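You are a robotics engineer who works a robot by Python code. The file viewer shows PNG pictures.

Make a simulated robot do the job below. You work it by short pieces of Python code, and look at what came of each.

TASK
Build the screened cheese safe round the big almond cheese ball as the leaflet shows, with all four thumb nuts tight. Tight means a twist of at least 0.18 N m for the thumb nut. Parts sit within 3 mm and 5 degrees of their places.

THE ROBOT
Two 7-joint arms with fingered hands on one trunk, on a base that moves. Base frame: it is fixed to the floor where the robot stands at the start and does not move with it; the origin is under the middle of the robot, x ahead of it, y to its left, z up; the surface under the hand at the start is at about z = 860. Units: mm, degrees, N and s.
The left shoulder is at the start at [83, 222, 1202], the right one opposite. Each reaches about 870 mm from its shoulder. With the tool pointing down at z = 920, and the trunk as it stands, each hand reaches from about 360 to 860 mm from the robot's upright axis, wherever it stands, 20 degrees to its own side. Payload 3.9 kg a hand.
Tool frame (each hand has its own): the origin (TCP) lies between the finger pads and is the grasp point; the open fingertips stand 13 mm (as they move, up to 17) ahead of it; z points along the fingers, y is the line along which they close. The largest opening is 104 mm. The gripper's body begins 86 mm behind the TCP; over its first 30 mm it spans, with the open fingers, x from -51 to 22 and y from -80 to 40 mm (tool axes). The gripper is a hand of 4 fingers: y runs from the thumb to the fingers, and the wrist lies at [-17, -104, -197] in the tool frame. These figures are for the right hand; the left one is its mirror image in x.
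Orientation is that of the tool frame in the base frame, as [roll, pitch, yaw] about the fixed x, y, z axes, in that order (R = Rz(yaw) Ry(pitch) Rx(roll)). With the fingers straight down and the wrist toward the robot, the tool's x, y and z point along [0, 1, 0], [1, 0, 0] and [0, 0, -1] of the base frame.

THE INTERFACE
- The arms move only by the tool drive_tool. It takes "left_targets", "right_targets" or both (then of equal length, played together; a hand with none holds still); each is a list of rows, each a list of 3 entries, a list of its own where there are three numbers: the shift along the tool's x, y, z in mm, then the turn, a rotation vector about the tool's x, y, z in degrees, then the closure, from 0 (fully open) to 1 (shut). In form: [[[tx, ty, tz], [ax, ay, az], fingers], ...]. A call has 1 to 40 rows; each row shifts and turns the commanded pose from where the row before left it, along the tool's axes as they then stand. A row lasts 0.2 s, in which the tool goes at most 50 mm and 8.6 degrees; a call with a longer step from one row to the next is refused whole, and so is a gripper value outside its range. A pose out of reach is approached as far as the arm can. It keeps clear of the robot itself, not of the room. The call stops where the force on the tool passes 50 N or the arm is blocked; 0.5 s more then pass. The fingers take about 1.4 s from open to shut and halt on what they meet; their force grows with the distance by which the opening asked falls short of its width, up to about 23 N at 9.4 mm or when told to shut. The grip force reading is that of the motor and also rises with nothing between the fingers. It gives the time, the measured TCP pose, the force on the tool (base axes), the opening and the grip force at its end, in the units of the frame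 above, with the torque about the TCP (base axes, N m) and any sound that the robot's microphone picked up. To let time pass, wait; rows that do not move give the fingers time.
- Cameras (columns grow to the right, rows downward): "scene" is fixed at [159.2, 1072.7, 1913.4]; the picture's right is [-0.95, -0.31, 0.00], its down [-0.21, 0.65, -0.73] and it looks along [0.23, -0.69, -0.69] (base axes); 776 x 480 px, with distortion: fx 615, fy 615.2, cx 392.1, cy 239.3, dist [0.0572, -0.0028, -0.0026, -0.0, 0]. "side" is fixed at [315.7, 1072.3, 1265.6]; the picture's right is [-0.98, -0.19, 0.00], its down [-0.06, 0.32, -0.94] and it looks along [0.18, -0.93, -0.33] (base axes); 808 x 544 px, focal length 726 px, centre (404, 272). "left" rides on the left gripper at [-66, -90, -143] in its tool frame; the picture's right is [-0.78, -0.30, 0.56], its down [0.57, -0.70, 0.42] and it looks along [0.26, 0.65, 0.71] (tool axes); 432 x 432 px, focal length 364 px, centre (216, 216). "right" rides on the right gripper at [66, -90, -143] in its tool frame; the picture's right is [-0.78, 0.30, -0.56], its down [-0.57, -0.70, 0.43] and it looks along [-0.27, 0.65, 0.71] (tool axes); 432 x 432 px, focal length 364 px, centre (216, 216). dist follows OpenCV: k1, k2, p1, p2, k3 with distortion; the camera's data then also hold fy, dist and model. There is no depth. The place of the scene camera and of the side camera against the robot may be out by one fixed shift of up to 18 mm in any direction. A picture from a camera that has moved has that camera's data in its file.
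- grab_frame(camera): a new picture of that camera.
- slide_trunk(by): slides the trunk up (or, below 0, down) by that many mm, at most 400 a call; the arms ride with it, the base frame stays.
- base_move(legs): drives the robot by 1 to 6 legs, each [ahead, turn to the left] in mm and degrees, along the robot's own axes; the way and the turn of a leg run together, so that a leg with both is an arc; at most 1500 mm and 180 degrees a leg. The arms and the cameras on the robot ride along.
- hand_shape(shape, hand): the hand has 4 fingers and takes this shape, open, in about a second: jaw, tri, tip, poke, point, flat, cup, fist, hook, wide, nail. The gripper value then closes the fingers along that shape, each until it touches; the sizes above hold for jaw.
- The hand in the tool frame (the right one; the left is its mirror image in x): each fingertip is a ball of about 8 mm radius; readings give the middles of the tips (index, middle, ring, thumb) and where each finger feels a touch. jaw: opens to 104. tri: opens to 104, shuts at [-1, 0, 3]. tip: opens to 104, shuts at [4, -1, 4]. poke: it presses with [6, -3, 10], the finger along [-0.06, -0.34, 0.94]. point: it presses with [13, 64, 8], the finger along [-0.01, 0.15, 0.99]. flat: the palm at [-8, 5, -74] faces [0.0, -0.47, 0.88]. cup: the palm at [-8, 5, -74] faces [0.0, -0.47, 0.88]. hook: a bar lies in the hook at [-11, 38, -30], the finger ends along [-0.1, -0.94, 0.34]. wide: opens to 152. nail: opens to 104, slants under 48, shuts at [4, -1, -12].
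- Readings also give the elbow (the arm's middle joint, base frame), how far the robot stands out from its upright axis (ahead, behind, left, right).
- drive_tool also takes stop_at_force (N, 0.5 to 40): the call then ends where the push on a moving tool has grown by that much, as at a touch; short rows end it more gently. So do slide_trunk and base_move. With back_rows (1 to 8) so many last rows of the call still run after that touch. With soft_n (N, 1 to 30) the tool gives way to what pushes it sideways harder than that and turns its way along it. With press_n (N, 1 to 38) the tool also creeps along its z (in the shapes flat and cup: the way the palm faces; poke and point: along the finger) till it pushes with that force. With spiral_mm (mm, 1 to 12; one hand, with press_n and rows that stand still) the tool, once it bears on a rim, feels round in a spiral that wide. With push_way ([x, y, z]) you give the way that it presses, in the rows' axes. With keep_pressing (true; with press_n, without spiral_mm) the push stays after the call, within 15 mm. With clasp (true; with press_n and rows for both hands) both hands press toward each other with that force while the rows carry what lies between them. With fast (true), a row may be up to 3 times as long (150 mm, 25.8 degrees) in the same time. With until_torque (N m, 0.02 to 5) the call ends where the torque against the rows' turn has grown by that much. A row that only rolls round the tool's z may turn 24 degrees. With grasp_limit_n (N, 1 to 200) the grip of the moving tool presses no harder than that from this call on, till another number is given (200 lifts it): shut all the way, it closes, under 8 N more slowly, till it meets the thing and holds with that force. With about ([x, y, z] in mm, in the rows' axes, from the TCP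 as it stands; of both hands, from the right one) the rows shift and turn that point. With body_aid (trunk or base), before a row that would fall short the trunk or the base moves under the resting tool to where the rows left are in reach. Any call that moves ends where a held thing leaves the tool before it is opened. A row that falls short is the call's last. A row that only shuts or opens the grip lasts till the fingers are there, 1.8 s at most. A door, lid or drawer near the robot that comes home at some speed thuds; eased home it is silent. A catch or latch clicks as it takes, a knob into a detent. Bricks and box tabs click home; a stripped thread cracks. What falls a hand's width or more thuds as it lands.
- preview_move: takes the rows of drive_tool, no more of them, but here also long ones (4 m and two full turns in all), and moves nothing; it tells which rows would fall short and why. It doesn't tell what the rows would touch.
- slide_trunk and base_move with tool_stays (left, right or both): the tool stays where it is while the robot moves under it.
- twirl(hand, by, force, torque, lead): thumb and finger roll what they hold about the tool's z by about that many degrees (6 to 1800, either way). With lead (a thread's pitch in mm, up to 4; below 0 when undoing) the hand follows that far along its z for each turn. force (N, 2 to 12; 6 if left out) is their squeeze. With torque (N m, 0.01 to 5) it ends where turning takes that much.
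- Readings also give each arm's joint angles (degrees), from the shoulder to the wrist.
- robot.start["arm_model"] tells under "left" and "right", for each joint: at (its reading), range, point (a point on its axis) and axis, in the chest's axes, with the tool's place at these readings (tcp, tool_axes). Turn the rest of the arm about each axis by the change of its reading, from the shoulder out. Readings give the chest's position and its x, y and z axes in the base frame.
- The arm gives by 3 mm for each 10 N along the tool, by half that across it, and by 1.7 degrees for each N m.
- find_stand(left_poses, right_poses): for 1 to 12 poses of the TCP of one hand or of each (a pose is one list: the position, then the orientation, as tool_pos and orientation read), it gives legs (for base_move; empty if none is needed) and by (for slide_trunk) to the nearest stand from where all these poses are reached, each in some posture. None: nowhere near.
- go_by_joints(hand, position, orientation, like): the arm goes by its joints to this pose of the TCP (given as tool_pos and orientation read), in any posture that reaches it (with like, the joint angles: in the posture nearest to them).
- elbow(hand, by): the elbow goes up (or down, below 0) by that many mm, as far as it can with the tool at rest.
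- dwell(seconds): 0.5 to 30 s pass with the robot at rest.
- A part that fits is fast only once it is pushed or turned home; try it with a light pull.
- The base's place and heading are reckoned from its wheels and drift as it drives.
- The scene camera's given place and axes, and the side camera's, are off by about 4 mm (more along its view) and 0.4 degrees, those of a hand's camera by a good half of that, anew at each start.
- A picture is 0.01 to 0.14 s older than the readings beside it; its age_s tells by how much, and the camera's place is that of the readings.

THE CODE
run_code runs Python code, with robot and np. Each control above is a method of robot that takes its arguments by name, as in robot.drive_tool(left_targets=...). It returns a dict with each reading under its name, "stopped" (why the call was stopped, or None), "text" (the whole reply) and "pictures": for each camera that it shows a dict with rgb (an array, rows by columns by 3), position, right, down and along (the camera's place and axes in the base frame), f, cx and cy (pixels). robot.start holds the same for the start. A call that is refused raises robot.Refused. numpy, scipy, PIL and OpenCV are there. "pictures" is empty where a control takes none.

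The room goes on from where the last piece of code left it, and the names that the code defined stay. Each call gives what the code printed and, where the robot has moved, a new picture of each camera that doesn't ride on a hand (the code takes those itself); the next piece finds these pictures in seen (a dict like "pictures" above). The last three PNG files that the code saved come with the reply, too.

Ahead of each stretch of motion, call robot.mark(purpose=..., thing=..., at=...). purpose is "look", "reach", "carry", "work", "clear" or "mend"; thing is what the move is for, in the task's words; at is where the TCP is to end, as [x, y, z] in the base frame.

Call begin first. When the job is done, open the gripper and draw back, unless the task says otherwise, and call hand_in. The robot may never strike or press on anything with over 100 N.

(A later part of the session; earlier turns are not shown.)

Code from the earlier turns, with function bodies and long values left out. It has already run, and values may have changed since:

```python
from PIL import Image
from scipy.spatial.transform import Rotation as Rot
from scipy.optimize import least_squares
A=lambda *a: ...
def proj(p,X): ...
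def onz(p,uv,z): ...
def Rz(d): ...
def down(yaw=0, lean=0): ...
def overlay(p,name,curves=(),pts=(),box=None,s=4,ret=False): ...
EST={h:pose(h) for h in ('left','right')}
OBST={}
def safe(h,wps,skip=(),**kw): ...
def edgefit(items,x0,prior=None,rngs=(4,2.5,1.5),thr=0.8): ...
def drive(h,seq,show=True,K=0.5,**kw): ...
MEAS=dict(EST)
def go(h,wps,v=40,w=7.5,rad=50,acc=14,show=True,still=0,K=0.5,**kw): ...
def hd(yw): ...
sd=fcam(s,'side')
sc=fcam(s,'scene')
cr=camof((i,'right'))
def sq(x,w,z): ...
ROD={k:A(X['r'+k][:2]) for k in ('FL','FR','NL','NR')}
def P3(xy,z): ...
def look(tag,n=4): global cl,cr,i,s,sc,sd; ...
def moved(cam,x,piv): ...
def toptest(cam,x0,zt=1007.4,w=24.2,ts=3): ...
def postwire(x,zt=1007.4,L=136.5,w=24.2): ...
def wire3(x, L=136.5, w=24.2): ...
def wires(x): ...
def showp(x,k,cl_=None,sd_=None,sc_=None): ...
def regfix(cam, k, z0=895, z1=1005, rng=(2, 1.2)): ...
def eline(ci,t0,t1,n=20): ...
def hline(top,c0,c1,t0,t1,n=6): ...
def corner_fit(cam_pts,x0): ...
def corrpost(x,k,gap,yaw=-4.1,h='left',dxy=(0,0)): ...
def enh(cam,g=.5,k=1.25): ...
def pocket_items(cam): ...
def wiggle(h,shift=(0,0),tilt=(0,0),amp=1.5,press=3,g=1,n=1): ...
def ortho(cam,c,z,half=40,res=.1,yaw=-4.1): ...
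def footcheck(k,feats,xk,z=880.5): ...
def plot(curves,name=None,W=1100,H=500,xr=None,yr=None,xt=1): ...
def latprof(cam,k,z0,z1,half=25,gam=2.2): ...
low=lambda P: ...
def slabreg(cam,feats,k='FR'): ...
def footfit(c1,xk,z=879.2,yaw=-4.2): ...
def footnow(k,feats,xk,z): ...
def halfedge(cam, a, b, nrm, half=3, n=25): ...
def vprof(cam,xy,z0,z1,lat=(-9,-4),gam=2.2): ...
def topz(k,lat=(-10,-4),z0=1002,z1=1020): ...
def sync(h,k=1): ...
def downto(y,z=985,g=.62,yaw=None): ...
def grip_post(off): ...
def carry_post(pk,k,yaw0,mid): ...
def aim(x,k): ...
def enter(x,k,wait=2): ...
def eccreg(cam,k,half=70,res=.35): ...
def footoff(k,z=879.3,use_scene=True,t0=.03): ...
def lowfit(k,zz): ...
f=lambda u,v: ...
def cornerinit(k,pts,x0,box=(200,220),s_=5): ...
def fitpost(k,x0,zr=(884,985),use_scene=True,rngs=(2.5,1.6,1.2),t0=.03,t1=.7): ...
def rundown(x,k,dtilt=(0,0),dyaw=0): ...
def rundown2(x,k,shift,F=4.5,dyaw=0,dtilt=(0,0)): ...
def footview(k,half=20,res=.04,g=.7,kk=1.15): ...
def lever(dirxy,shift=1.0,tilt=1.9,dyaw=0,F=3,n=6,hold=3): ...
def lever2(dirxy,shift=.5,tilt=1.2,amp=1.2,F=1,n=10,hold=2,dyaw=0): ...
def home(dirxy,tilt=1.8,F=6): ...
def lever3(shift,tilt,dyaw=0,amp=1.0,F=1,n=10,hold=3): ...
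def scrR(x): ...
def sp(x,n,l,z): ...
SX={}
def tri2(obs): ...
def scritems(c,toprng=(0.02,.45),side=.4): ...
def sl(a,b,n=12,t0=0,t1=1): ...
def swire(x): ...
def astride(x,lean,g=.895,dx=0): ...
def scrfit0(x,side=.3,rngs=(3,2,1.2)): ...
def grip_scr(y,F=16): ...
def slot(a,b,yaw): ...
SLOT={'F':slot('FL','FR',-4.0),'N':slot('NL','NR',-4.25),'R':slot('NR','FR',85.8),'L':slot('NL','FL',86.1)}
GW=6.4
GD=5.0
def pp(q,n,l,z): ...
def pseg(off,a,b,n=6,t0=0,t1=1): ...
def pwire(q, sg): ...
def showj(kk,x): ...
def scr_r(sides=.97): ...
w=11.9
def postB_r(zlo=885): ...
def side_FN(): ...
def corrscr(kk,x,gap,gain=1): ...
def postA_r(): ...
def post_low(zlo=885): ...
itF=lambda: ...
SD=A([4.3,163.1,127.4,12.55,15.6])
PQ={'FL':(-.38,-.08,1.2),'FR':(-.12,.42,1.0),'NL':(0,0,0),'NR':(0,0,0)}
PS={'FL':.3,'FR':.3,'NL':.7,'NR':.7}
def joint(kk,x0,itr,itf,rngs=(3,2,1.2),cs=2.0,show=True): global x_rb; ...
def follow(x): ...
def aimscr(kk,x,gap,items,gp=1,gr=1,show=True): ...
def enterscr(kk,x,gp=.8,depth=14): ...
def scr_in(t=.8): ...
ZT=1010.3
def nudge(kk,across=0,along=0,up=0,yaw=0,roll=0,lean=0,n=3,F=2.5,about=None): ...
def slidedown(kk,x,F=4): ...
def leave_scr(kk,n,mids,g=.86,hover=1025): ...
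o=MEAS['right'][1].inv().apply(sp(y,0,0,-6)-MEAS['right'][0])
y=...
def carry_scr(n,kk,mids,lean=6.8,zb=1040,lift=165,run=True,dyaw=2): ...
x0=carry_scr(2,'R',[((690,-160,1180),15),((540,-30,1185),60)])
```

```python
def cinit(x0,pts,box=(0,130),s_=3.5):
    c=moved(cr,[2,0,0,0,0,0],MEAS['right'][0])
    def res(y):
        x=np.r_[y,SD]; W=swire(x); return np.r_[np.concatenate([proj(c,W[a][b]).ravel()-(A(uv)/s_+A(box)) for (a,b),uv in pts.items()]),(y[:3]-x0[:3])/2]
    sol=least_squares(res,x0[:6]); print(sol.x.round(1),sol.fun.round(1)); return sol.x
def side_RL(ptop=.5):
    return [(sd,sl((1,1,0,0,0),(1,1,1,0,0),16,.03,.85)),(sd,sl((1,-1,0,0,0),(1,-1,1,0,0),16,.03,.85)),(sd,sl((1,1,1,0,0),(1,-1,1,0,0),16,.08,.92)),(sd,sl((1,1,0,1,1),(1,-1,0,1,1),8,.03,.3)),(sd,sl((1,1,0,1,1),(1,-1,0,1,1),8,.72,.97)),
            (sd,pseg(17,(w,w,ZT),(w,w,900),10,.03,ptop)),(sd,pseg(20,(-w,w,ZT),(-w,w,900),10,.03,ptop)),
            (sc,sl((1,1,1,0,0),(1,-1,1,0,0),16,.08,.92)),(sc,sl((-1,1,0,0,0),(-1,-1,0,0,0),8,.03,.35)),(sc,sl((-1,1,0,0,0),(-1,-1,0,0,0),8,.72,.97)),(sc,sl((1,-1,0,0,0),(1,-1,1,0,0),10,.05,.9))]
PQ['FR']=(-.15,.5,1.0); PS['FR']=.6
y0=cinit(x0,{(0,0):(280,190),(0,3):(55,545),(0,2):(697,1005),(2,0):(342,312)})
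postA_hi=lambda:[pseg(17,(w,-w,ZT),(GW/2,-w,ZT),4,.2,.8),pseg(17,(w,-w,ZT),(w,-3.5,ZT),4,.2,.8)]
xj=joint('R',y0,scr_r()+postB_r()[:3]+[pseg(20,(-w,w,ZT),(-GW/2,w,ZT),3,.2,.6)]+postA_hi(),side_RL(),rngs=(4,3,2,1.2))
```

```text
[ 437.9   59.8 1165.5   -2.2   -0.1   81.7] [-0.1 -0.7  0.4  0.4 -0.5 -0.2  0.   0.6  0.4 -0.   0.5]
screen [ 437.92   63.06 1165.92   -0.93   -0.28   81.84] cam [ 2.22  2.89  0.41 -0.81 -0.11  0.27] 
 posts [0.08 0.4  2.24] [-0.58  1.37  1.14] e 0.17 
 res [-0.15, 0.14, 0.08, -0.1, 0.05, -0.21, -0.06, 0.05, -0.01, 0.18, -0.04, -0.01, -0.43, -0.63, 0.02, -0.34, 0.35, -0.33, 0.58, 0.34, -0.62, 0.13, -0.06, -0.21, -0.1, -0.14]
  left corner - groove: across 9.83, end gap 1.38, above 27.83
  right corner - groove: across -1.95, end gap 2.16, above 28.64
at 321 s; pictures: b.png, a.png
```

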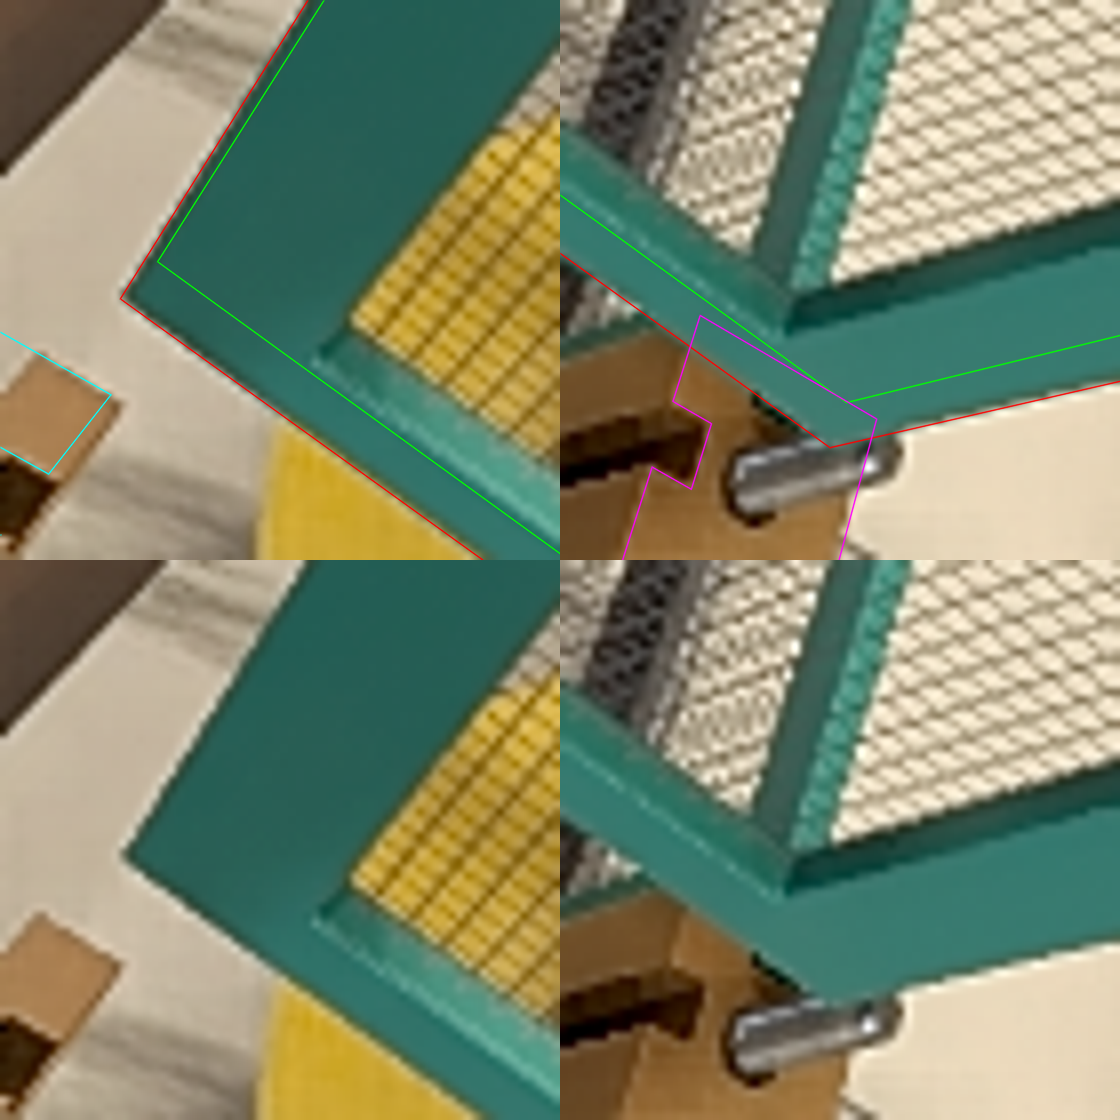

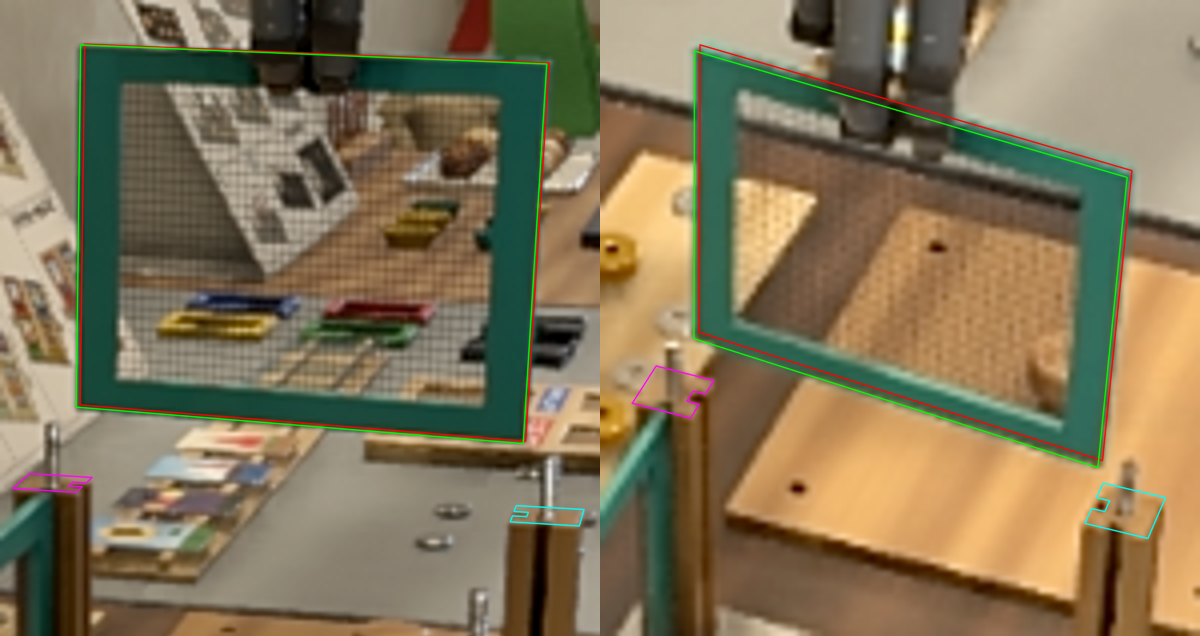

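```python
def aim1(kk,x,gap,items):
    p1,R1,xe=corrscr(kk,x,gap); p0,R0=EST['right']; h=p0[2]-p1[2]
    r=go('right',[(p1+A([0,0,h*.72]),R1,1),(p1,R1,1)],v=7,w=2,acc=4,rad=3,still=1,K=0)
    look('aim '+kk,10); return joint(kk,follow(x),*items(),rngs=(4,3,2,1.5,1.2))
def post_lowR(zlo=885):
    return [pseg(20,(-w,w,ZT),(-w,w,zlo),12,.05,.9),pseg(20,(GW/2,w,ZT),(GW/2,w,zlo),10,.15,.9),pseg(20,(-GW/2,w,ZT),(-GW/2,w,zlo),10,.1,.9),
            pseg(20,(-w,w,ZT),(-GW/2,w,ZT),5,.2,.8),pseg(20,(-w,w,ZT),(-w,-w,ZT),8,.1,.9),pseg(20,(-w,-w,ZT),(0,-w,ZT),6,.1,.9),
            pseg(17,(w,-1,ZT),(w,3,ZT),4,0,1),pseg(17,(-w,-w,ZT),(-GW/2,-w,ZT),4,.3,.85),pseg(17,(-GW/2,-w,ZT),(-GW/2,-w+GD,ZT),3,.2,.6)]
itR=lambda:(scr_r(.93)+post_lowR(),side_RL())
xj[3]=-1.1
xj=aim1('R',xj,5,itR)
```

```text
t 322.2 stopped: None
  right [433.3, 57.6, 1140.5] [174.5, -0.3, -177.7] F [-0.7, 0.4, -0.2] T [-0.02, -0.02, 0.0] w 1.7 g 21.7 el [304.2, -384.1, 1322.7] q [13.5, 61.3, -34.6, 133.6, 68.5, -54.5, -17.0]
    right_touch : [[7.9, 3.6, 2.9], [-10.9, 2.1, 3.2], None, [-0.8, -2.1, 3.1]]
    right joints allow a turn about the tool's z of : [130.0, -190.0]
  fused [ 432.86   57.18 1140.06] meas-target [-3.06 -0.37 -1.53] [-0.27 -0.12  0.33] rows 8
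screen [ 438.86   60.49 1142.92    0.19   -0.7    86.65] cam [ 2.95  2.55  0.18 -0.69 -0.37  0.36] 
 posts [0.07 0.53 3.42] [-0.52  1.77 -0.47] e 0.16 
 res [-0.02, 0.04, 0.11, -0.14, 0.06, -0.13, -0.08, 0.07, -0.02, 0.11, -0.08, 0.25, -0.22, -0.25, 0.55, 0.32, 0.8, -0.33, -0.37, 0.21, -0.32, 0.51, 0.3, -0.46, 0.2, -0.06, -0.23, 0.1, 0.09]
  left corner - groove: across -2.20, end gap 3.15, above 4.23
  right corner - groove: across -0.62, end gap 0.08, above 6.23
at 322 s; pictures: scene, side, b.png, a.png
```

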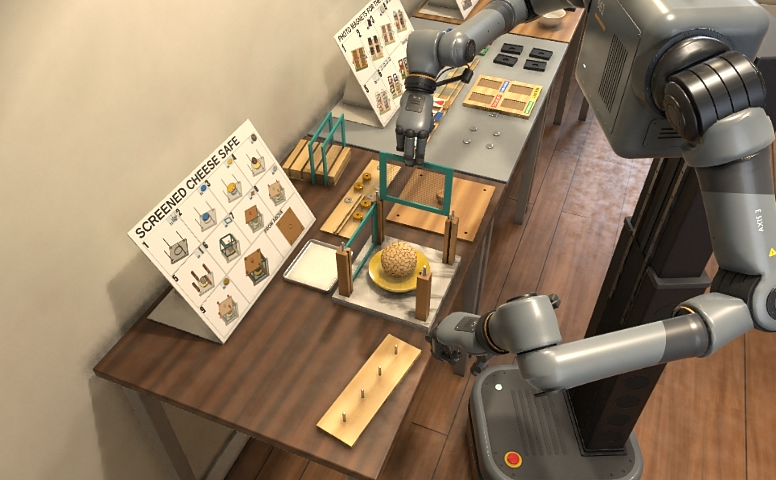

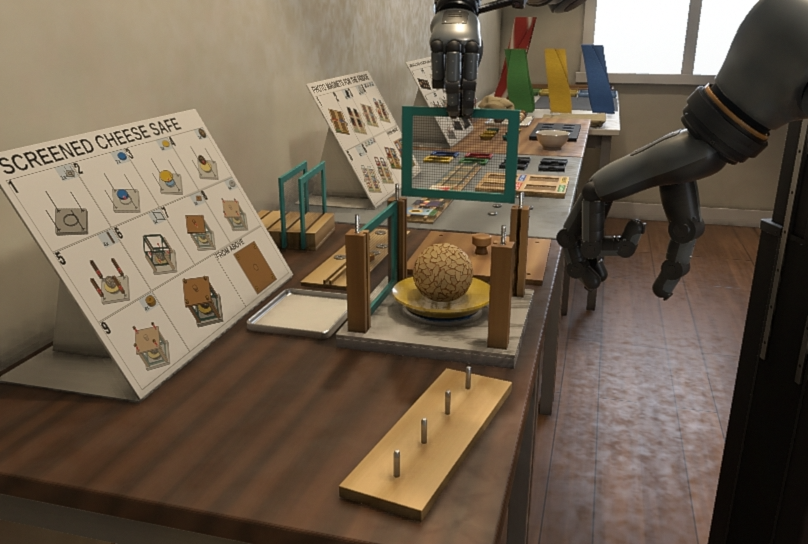

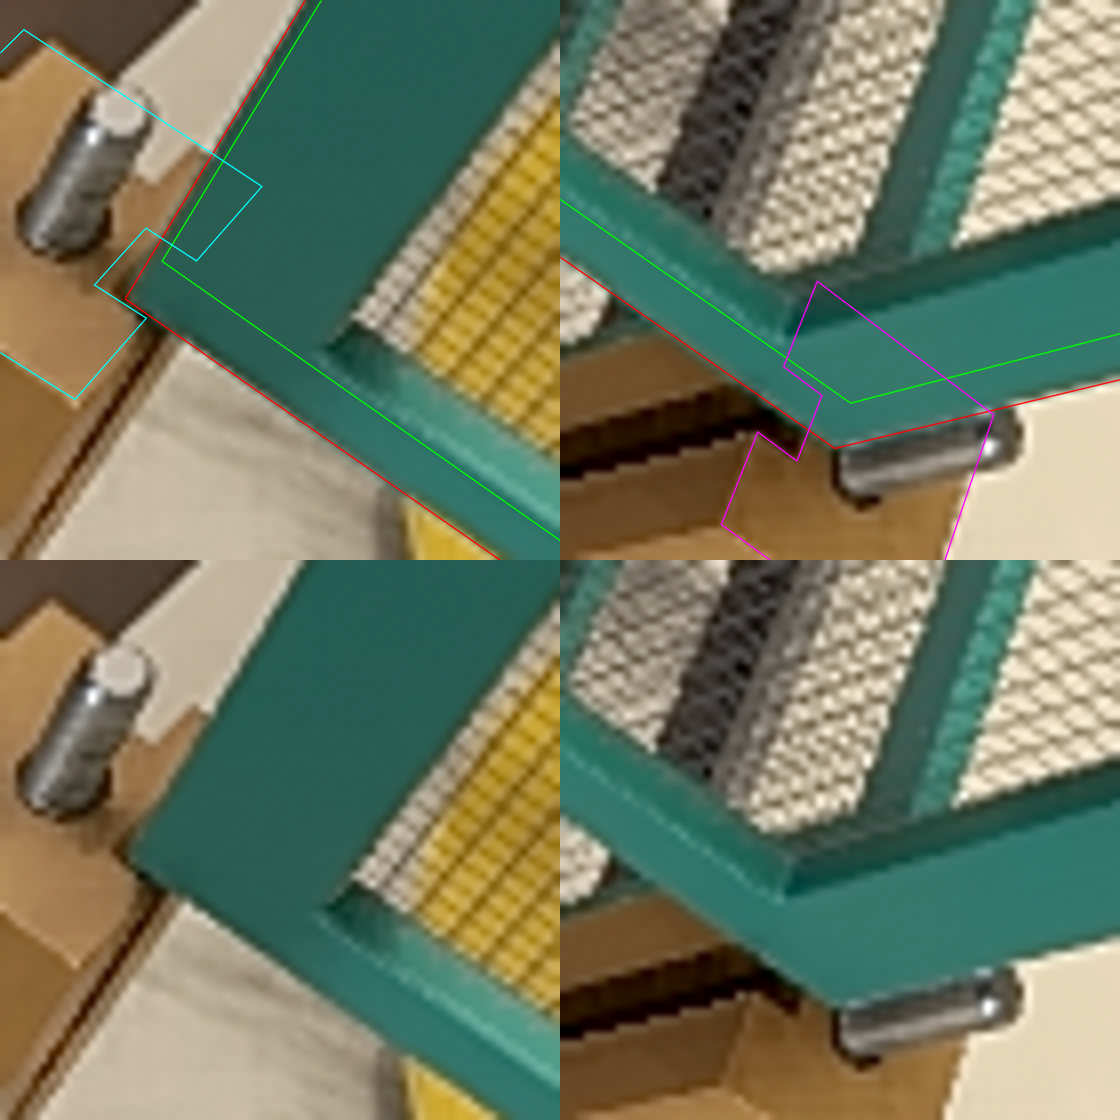

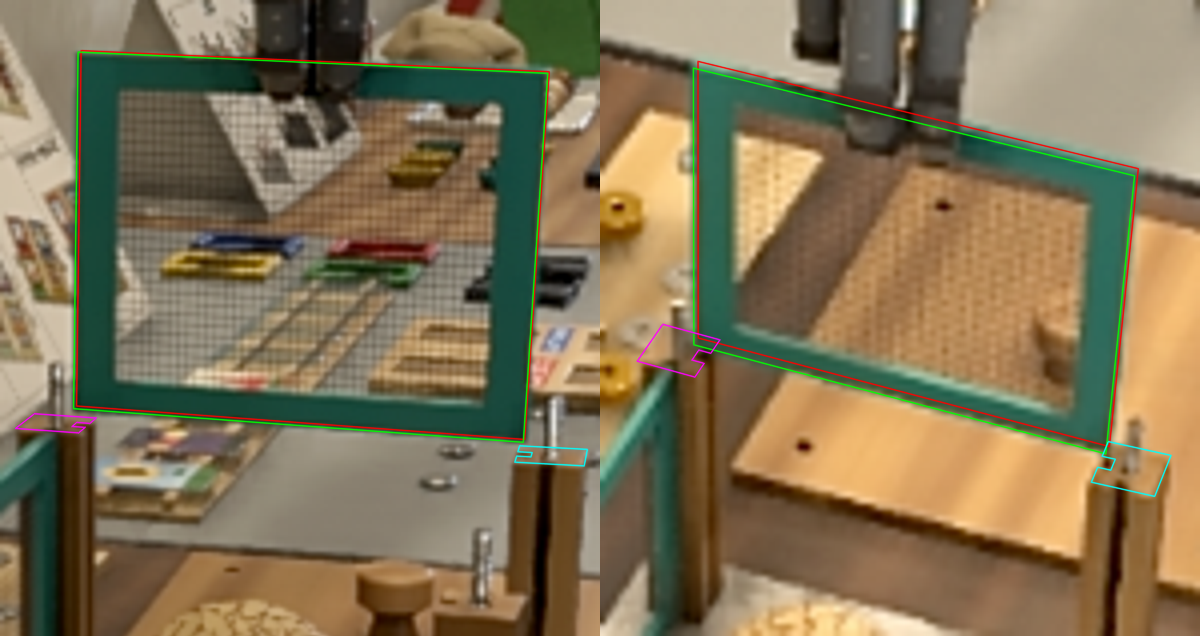

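```python
def post_lowR(zlo=885):
    return [pseg(20,(-w,w,ZT),(-w,w,zlo),12,.05,.9),pseg(20,(GW/2,w,ZT),(GW/2,w,zlo),10,.15,.9),pseg(20,(-GW/2,w,ZT),(-GW/2,w,zlo),10,.1,.9),
            pseg(20,(-w,w,ZT),(-GW/2,w,ZT),5,.2,.8),pseg(20,(-w,w,ZT),(-w,-w,ZT),8,.1,.9),pseg(20,(-w,-w,ZT),(0,-w,ZT),6,.1,.9),
            pseg(17,(w,w,ZT),(w,6,ZT),4,.15,.9),pseg(17,(w,w,ZT),(5,w,ZT),4,.15,.85),pseg(17,(-w,-w,ZT),(-w,-3,ZT),5,.15,.85),pseg(17,(-w,-w,ZT),(-GW/2,-w,ZT),4,.2,.8),pseg(17,(-w,-w,ZT),(-w,-w,zlo),5,.03,.3)]
x_=xj.copy(); x_[17]+=1; x_[11]-=.8
xj=joint('R',x_,*itR(),rngs=(3,2,1.5,1.2))
c=enh(joint.cam,.7,1.15); overlay(c,'a.png',[pwire(xj[17:20],1),pwire(xj[20:23],-1)]+[np.array([pp(xj[o:o+3],n,l,ZT),pp(np.r_[ROD[q][:2],85.8],n,l,879.2)]) for o,q,l in ((17,'NR',-w),(20,'FR',w)) for n in (-w,-GW/2,GW/2,w)],box=(0,230,260,432),s=4.5)
```

```text
screen [ 438.81   60.72 1142.95    0.31   -0.63   86.62] cam [ 2.91  2.75  0.26 -0.79 -0.27  0.34] 
 posts [1.98 0.45 3.87] [-0.72  1.75 -0.54] e 0.18 
 res [-0.03, 0.04, 0.15, -0.12, 0.05, -0.13, -0.08, 0.06, -0.02, -0.03, -0.04, 0.28, -0.31, -0.16, 0.41, -0.6, 0.24, -0.25, 0.52, -0.65, -0.3, 0.26, -0.35, 0.49, 0.33, -0.98, 0.28, -0.07, -0.21, 0.15, 0.14]
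  left corner - groove: across -2.31, end gap 1.01, above 4.37
  right corner - groove: across -0.67, end gap 0.11, above 6.15
at 322 s; pictures: b.png, a.png
```

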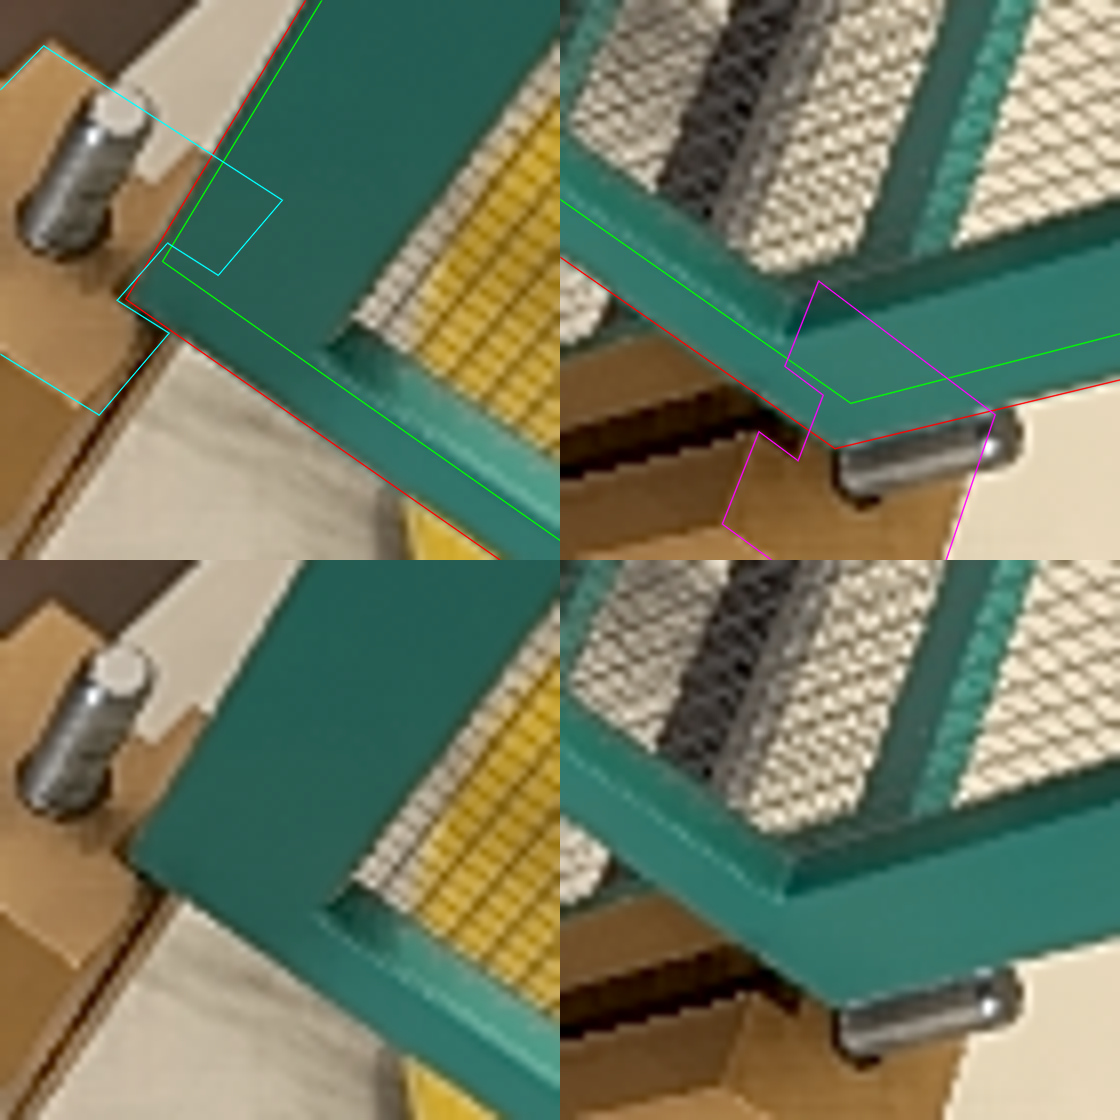

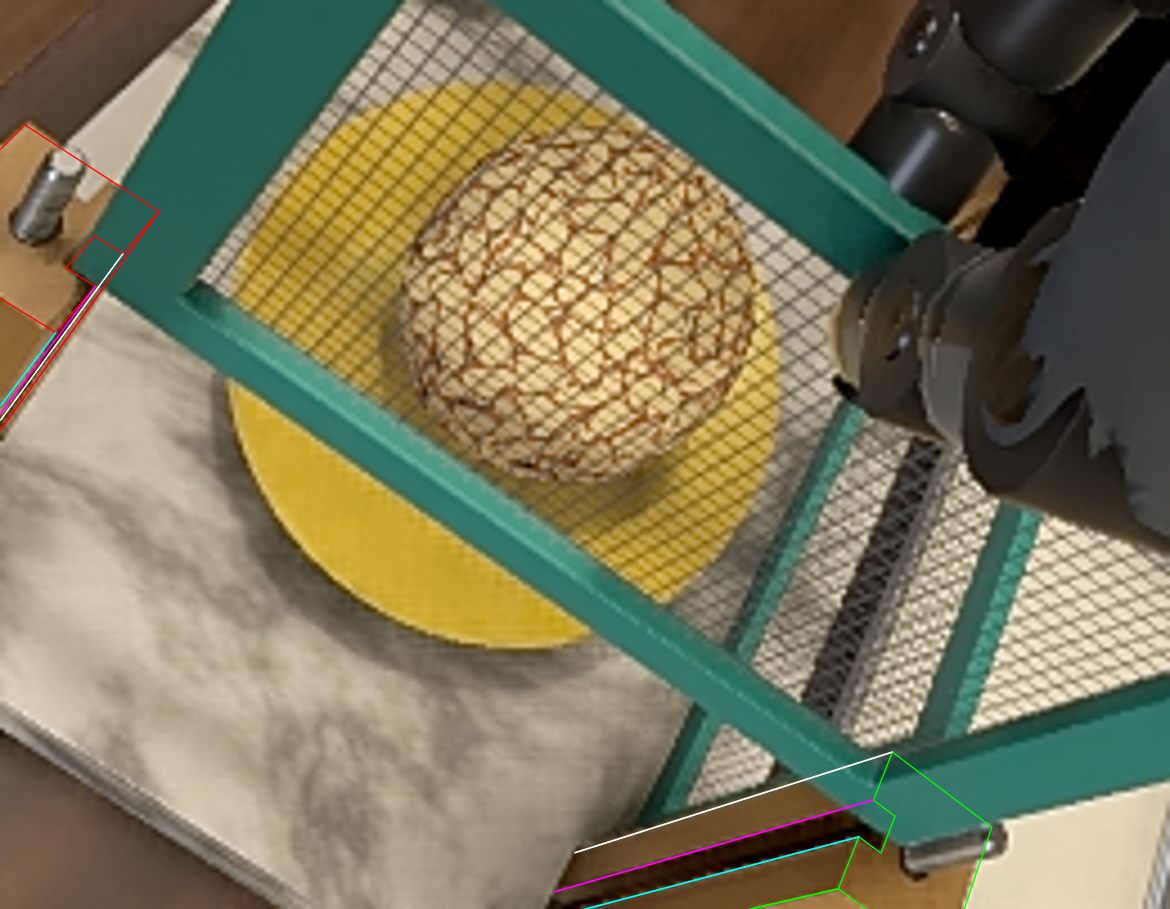

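```python
c=joint.cam
def zoomP(x,sg_,uv,z=ZT):
    u=np.clip(np.round(np.ravel(proj(joint.cam,sp(x,0,sg_*x[7]/2,-x[8])))),35,432-35); return onz(joint.cam,A(uv)/8+u-35,z)
a,b,h=[zoomP(xj,1,uv) for uv in ((51,41),(79,405),(65,220))]
print(a,b,(a+b)/2,h,np.linalg.norm(a-b),np.degrees(np.arctan2(*(a-b)[1::-1]))-45, ROD['NR'])
a,b,h=[zoomP(xj,-1,uv) for uv in ((724-560,526),(758-560,432),(862-560,480))]
print(a,b,h,ROD['FR'],pp(xj[20:23],-w,w,ZT),pp(xj[20:23],-GW/2,w,ZT))
```

```text
[ 339.4   79.9 1010.3] [ 361.1   55.1 1010.3] [ 350.2   67.5 1010.3] [ 350.3   67.4 1010.3] 32.98382911731289 86.21662417579023 [349.   66.7]
[ 516.    44.3 1010.3] [ 516.4   53.  1010.3] [ 528.8   54.1 1010.3] [529.3  53.5] [ 515.8   44.4 1010.3] [ 516.5   53.  1010.3]
at 322 s; pictures: none, as the robot has not moved
```

```python
PQ['NR']=(1.0,.6,.4); PS['NR']=.3; PQ['FR']=(-.5,1.2,0); PS['FR']=.3
def post_lowR(zlo=885):
    return [pseg(20,(-w,w,ZT),(-w,w,zlo),12,.05,.9),pseg(20,(GW/2,w,ZT),(GW/2,w,zlo),10,.15,.9),pseg(20,(-GW/2,w,ZT),(-GW/2,w,zlo),10,.1,.9),
            pseg(20,(-w,w,ZT),(-GW/2,w,ZT),5,.2,.8),pseg(20,(-w,w,ZT),(-w,-w,ZT),8,.1,.9),pseg(20,(-w,-w,ZT),(0,-w,ZT),6,.1,.9),
            pseg(17,(w,w,ZT),(w,6,ZT),5,.15,.9),pseg(17,(w,w,ZT),(5,w,ZT),5,.15,.85),pseg(17,(-w,-w,ZT),(-w,-3,ZT),6,.15,.85)]
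xj[17:20]=np.r_[ROD['NR'][:2],85.8]+PQ['NR']
r=nudge('R',across=1.3,along=0,up=-2.8,yaw=-.5,roll=.45,n=2)
look('aim R',10); xj=joint('R',follow(xj),*itR(),rngs=(3,2,1.5,1.2))
```

```text
t 323.0 stopped: None
  right [434.7, 57.5, 1137.8] [174.6, -0.7, -178.3] F [0.0, 0.3, -0.4] T [-0.01, 0.0, 0.0] w 1.7 g 22.0 el [303.5, -381.5, 1320.5] q [13.5, 61.1, -34.9, 133.2, 68.3, -54.5, -16.6]
    right_touch : [[8.1, 4.5, 2.6], [-11.3, 2.3, 2.6], None, [-0.7, -2.1, 3.3]]
    right joints allow a turn about the tool's z of : [130.0, -190.0]
  fused [ 433.51   57.09 1137.36] meas-target [-2.51 -1.75 -1.44] [-0.4 -0.1  0.3] rows 3
screen [ 438.96   60.39 1140.17    0.29   -0.29   85.99] cam [ 2.38  2.5   0.29 -0.66 -0.38  0.28] 
 posts [0.93 0.65 1.44] [-0.5   1.61 -0.71] e 0.15 
 res [-0.05, 0.04, 0.16, -0.15, 0.03, -0.18, -0.08, 0.1, -0.06, -0.07, -0.07, 0.22, -0.34, -0.4, 0.11, -0.13, -1.05, -0.02, -0.23, 0.25, -0.15, 0.69, 0.41, -0.94, 0.22, -0.05, -0.59, 0.45, 0.05]
  left corner - groove: across -1.54, end gap 1.47, above 2.06
  right corner - groove: across -1.76, end gap 0.91, above 2.89
at 323 s; pictures: scene, side, b.png, a.png
```

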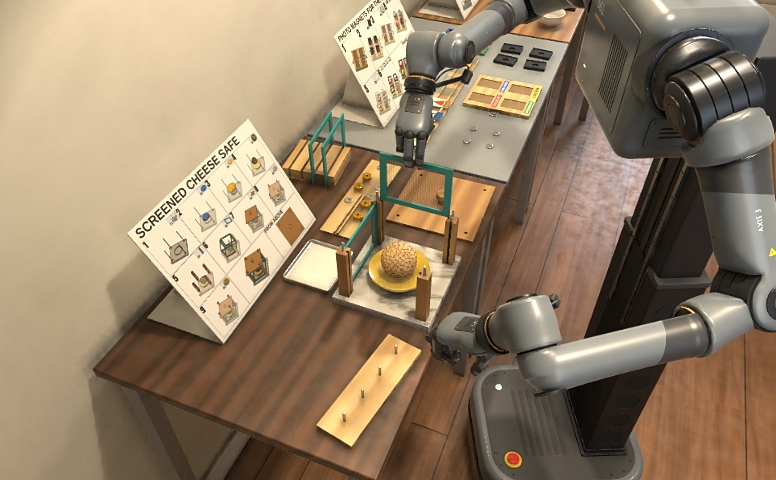

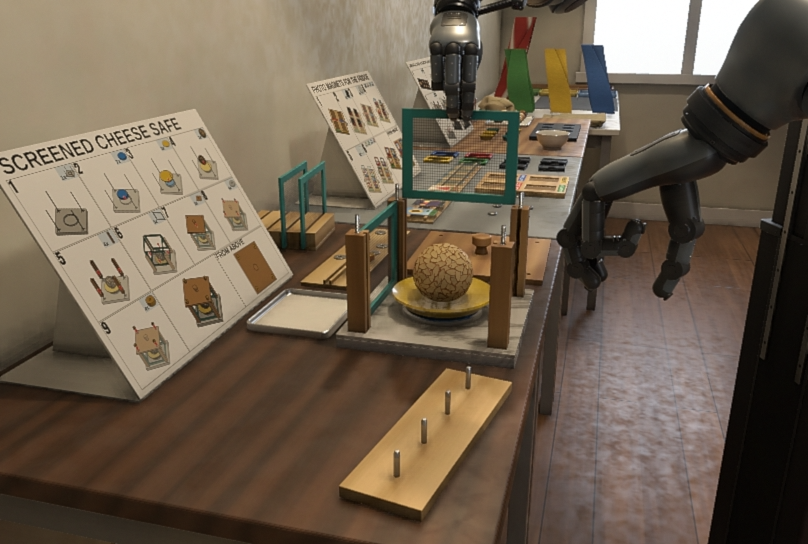

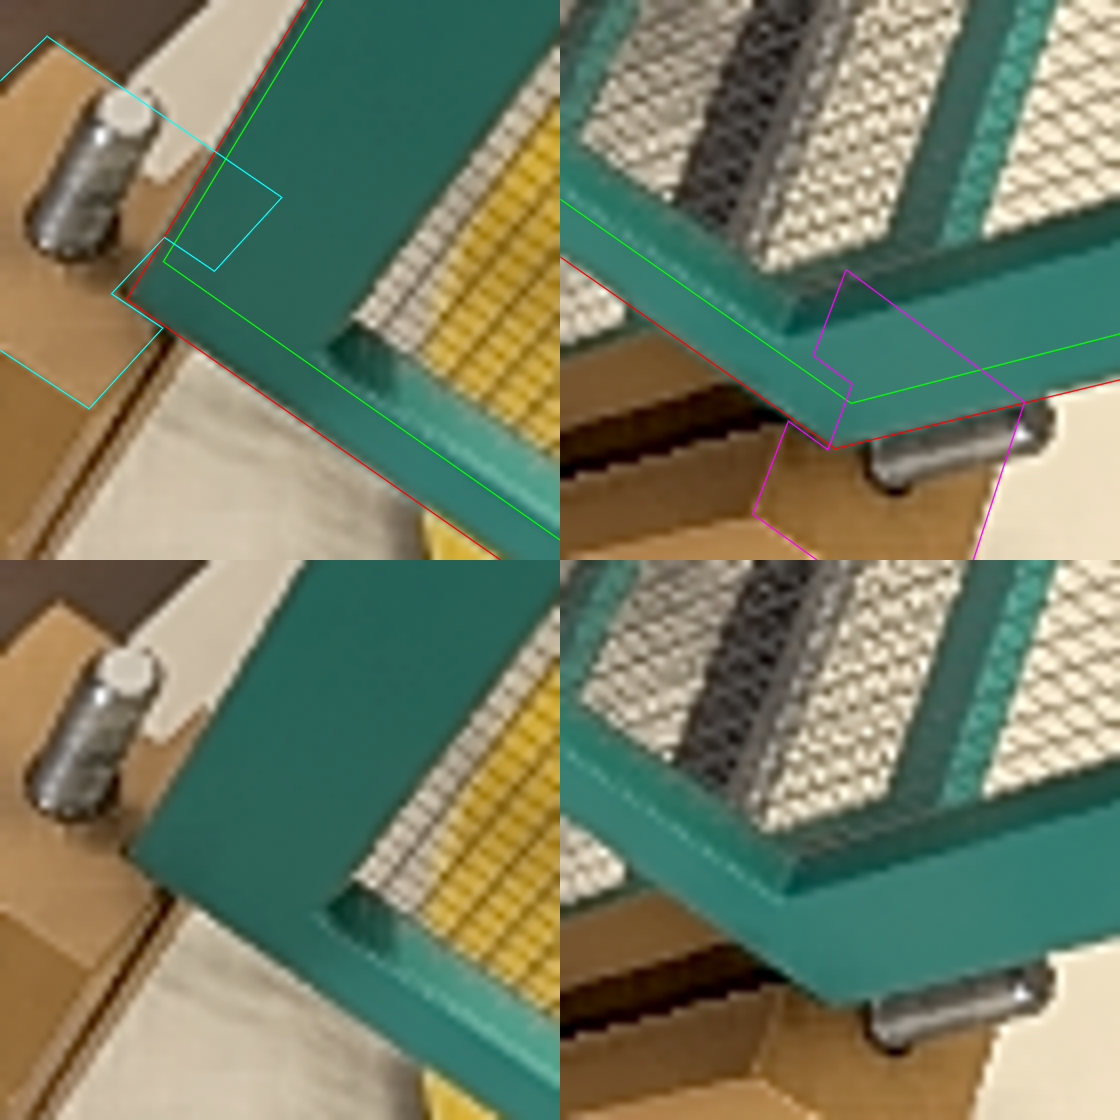

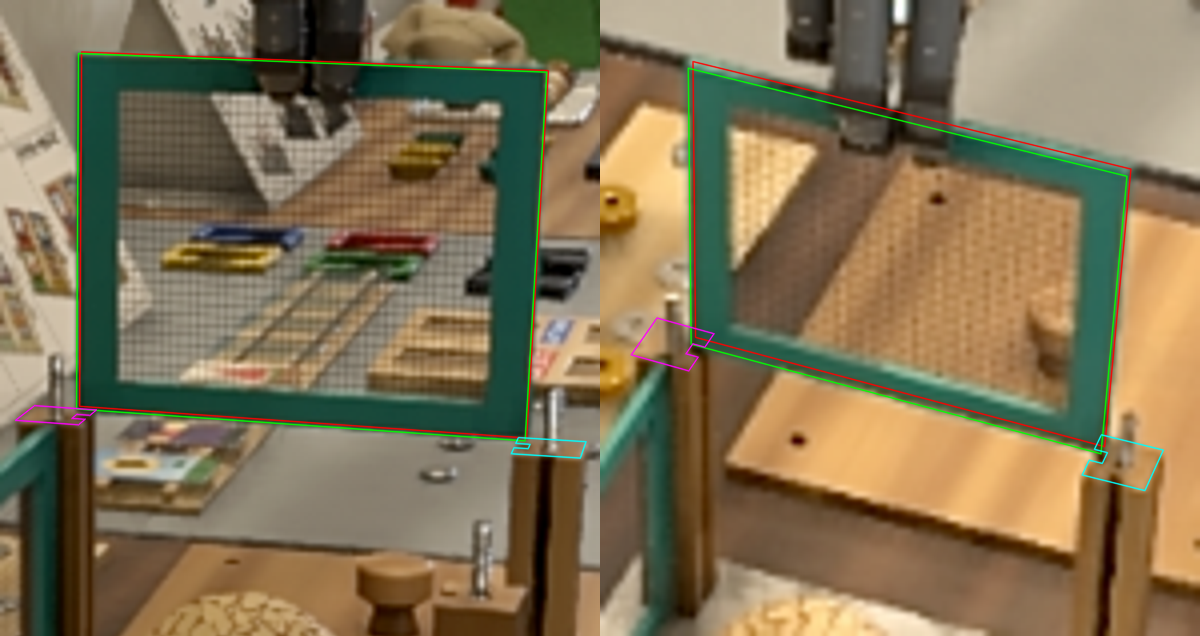

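```python
r=nudge('R',across=1.6,along=0,up=-.7,n=1)
look('aim R',10); xj=joint('R',follow(xj),*itR(),rngs=(3,2,1.5,1.2))
```

```text
t 323.8 stopped: None
  right [435.6, 58.3, 1136.1] [174.5, -0.7, -178.3] F [0.3, -0.2, -0.6] T [-0.04, -0.01, -0.01] w 1.7 g 21.5 el [302.9, -378.2, 1319.4] q [13.8, 60.7, -35.1, 132.9, 68.1, -54.6, -16.5]
    right_touch : [[8.4, 4.4, 2.8], [-11.2, 1.8, 2.6], None, [-0.9, -1.9, 2.8]]
    right joints allow a turn about the tool's z of : [130.0, -190.0]
  fused [ 434.32   58.66 1136.61] meas-target [-1.82 -1.78 -1.49] [-0.39 -0.08  0.32] rows 2
screen [ 440.15   60.83 1139.59   -0.15   -0.25   86.02] cam [ 2.72  1.53  0.26 -0.28 -0.44  0.21] 
 posts [0.19 0.58 2.08] [-0.33  1.28 -0.35] e 0.15 
 res [-0.07, 0.05, 0.07, -0.17, 0.1, -0.17, -0.07, 0.09, -0.01, -0.12, -0.08, 0.22, -0.11, -0.01, 0.44, -0.14, -0.91, -0.3, -0.51, 0.28, -0.29, 0.52, 0.15, -0.66, 0.15, -0.07, -0.38, 0.55, 0.13]
  left corner - groove: across -0.04, end gap 3.26, above 1.53
  right corner - groove: across 0.13, end gap 0.05, above 2.25
at 324 s; pictures: scene, side, b.png, a.png
```

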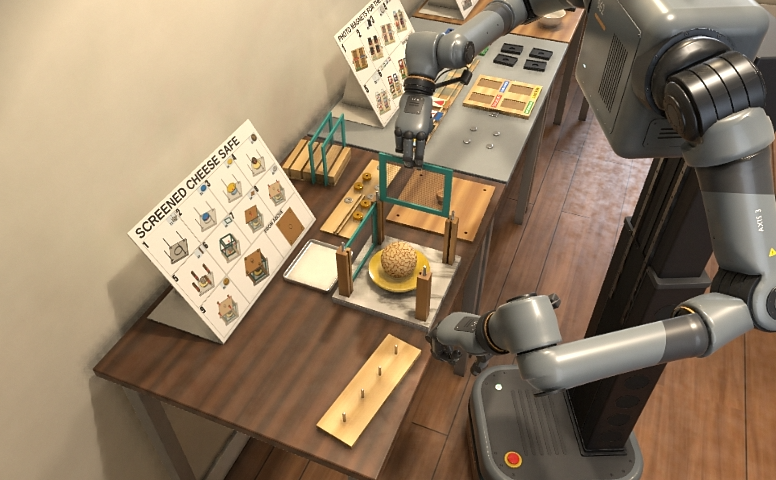

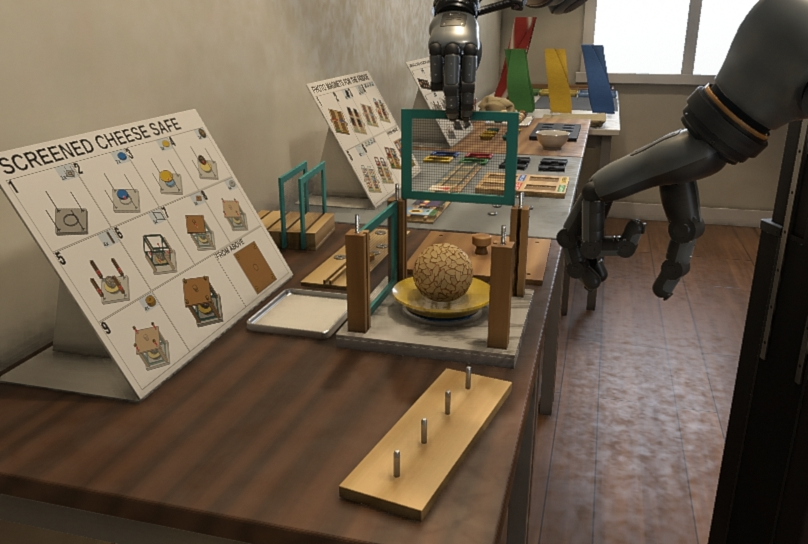

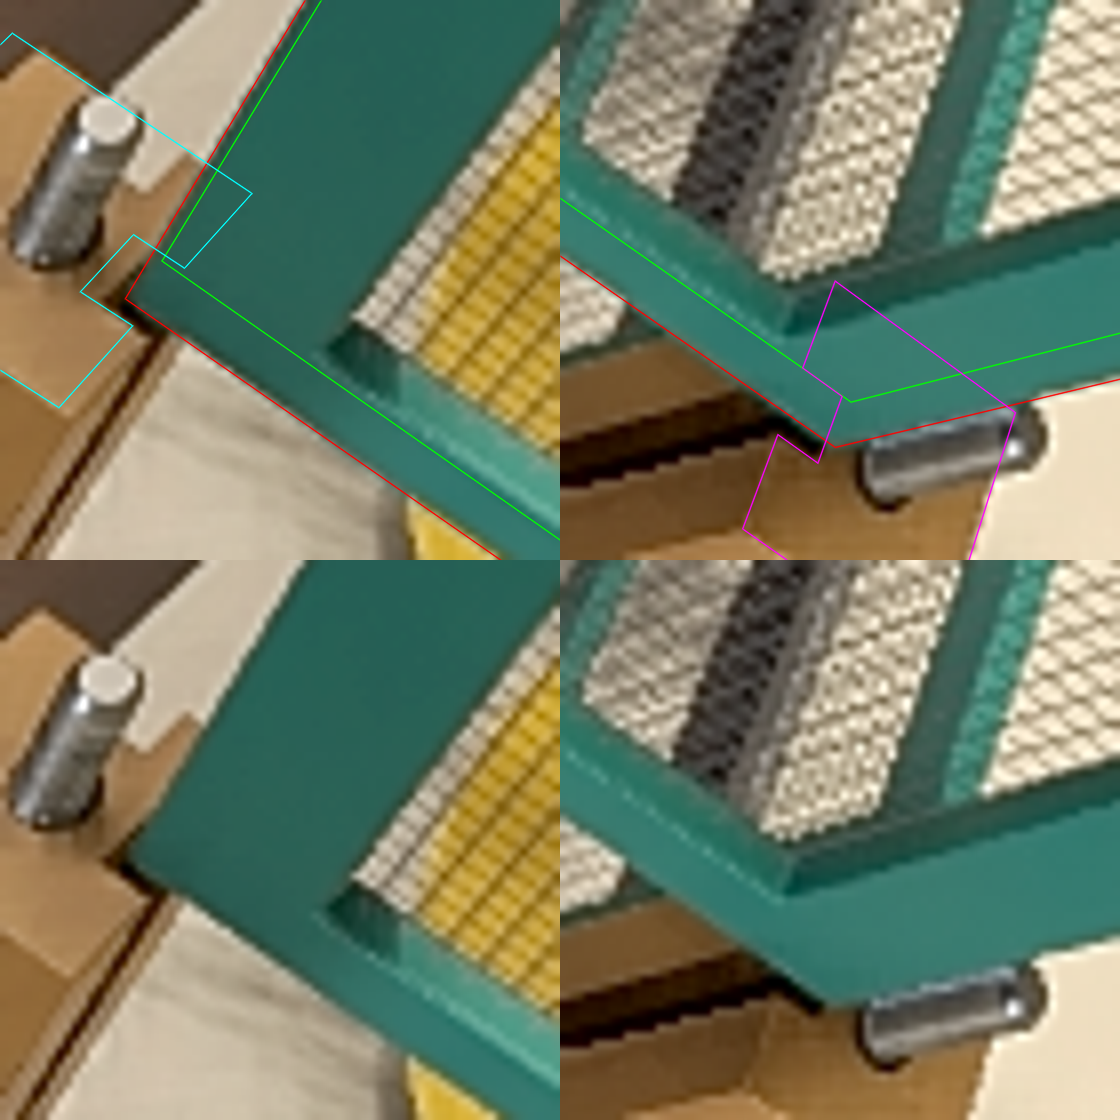

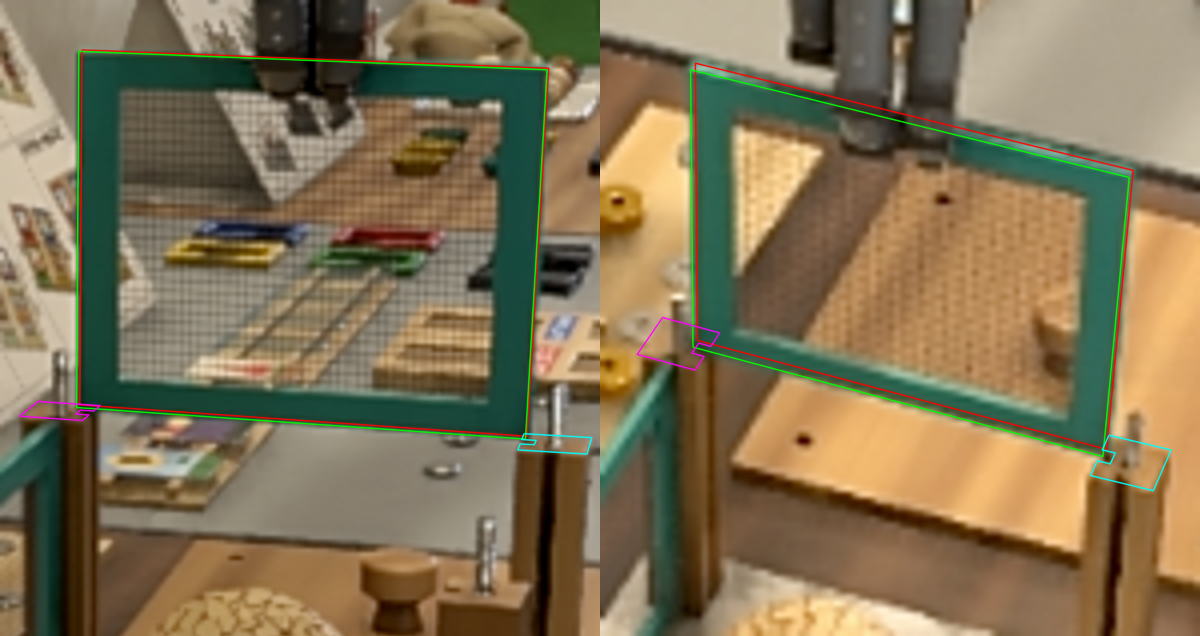

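```python
def godown(kk,across=0,along=0,yaw=0,zs=(.4,1.4,2.6,4,6,9,12,15),F=2.5):
    yw=SLOT[kk][1]; p0,R0=EST['right']; sh=across*hd(yw)+along*hd(yw+90)
    return drive('right',[(p0+sh-A([0,0,z]),Rz(yaw)*R0,1) for z in zs],K=0,stop_at_force=F)
r=godown('R',along=.8)
look('in R',10); xj=joint('R',follow(xj),scr_in()+post_lowR(),side_RL()[2:],rngs=(3,2,1.5,1.2))
```

```text
t 325.5 stopped: stopped in row 6 (right hand): the force on the tool changed by as much as was asked; the commanded pose now lies on the row's line, as far along as the tool got
  right [434.3, 59.9, 1133.0] [174.5, -0.6, -178.3] F [-0.8, -0.4, 0.6] T [0.01, 0.01, 0.0] w 1.7 g 22.2 el [302.5, -379.5, 1315.5] q [13.5, 60.4, -35.7, 132.8, 67.3, -54.2, -16.5]
    right_touch : [[7.4, 2.7, 2.6], [-10.8, 1.5, 3.2], None, [-0.8, -2.3, 2.8]]
    right joints allow a turn about the tool's z of : [130.0, -200.0]
    stopped in row 6 (right hand) : the force on the tool changed by as much as was asked; the commanded pose now lies on the row's line, as far along as the tool got
  fused [ 433.52   59.56 1132.54] meas-target [-1.81 -0.94  9.44] [-0.37 -0.17  0.31] rows 8
screen [ 439.32   60.16 1135.44   -0.65   -2.32   86.33] cam [ 2.8   0.08 -0.03  0.08 -0.1   0.08] 
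 posts [0.35 0.58 1.32] [0.06 1.16 0.23] e 0.15 
 res [-0.04, -0.04, 0.06, -0.21, 0.1, -0.15, -0.05, 0.09, 0.02, -0.08, 0.02, 0.41, 0.01, 0.02, 0.67, -0.25, -0.91, -0.14, -0.36, 0.29, 0.21, -0.81, 0.1, -0.18, 0.42, 0.55, 0.04]
  left corner - groove: across 0.05, end gap 6.98, above -5.45
  right corner - groove: across 1.13, end gap -3.30, above 1.16
at 326 s; pictures: scene, side, b.png, a.png
```

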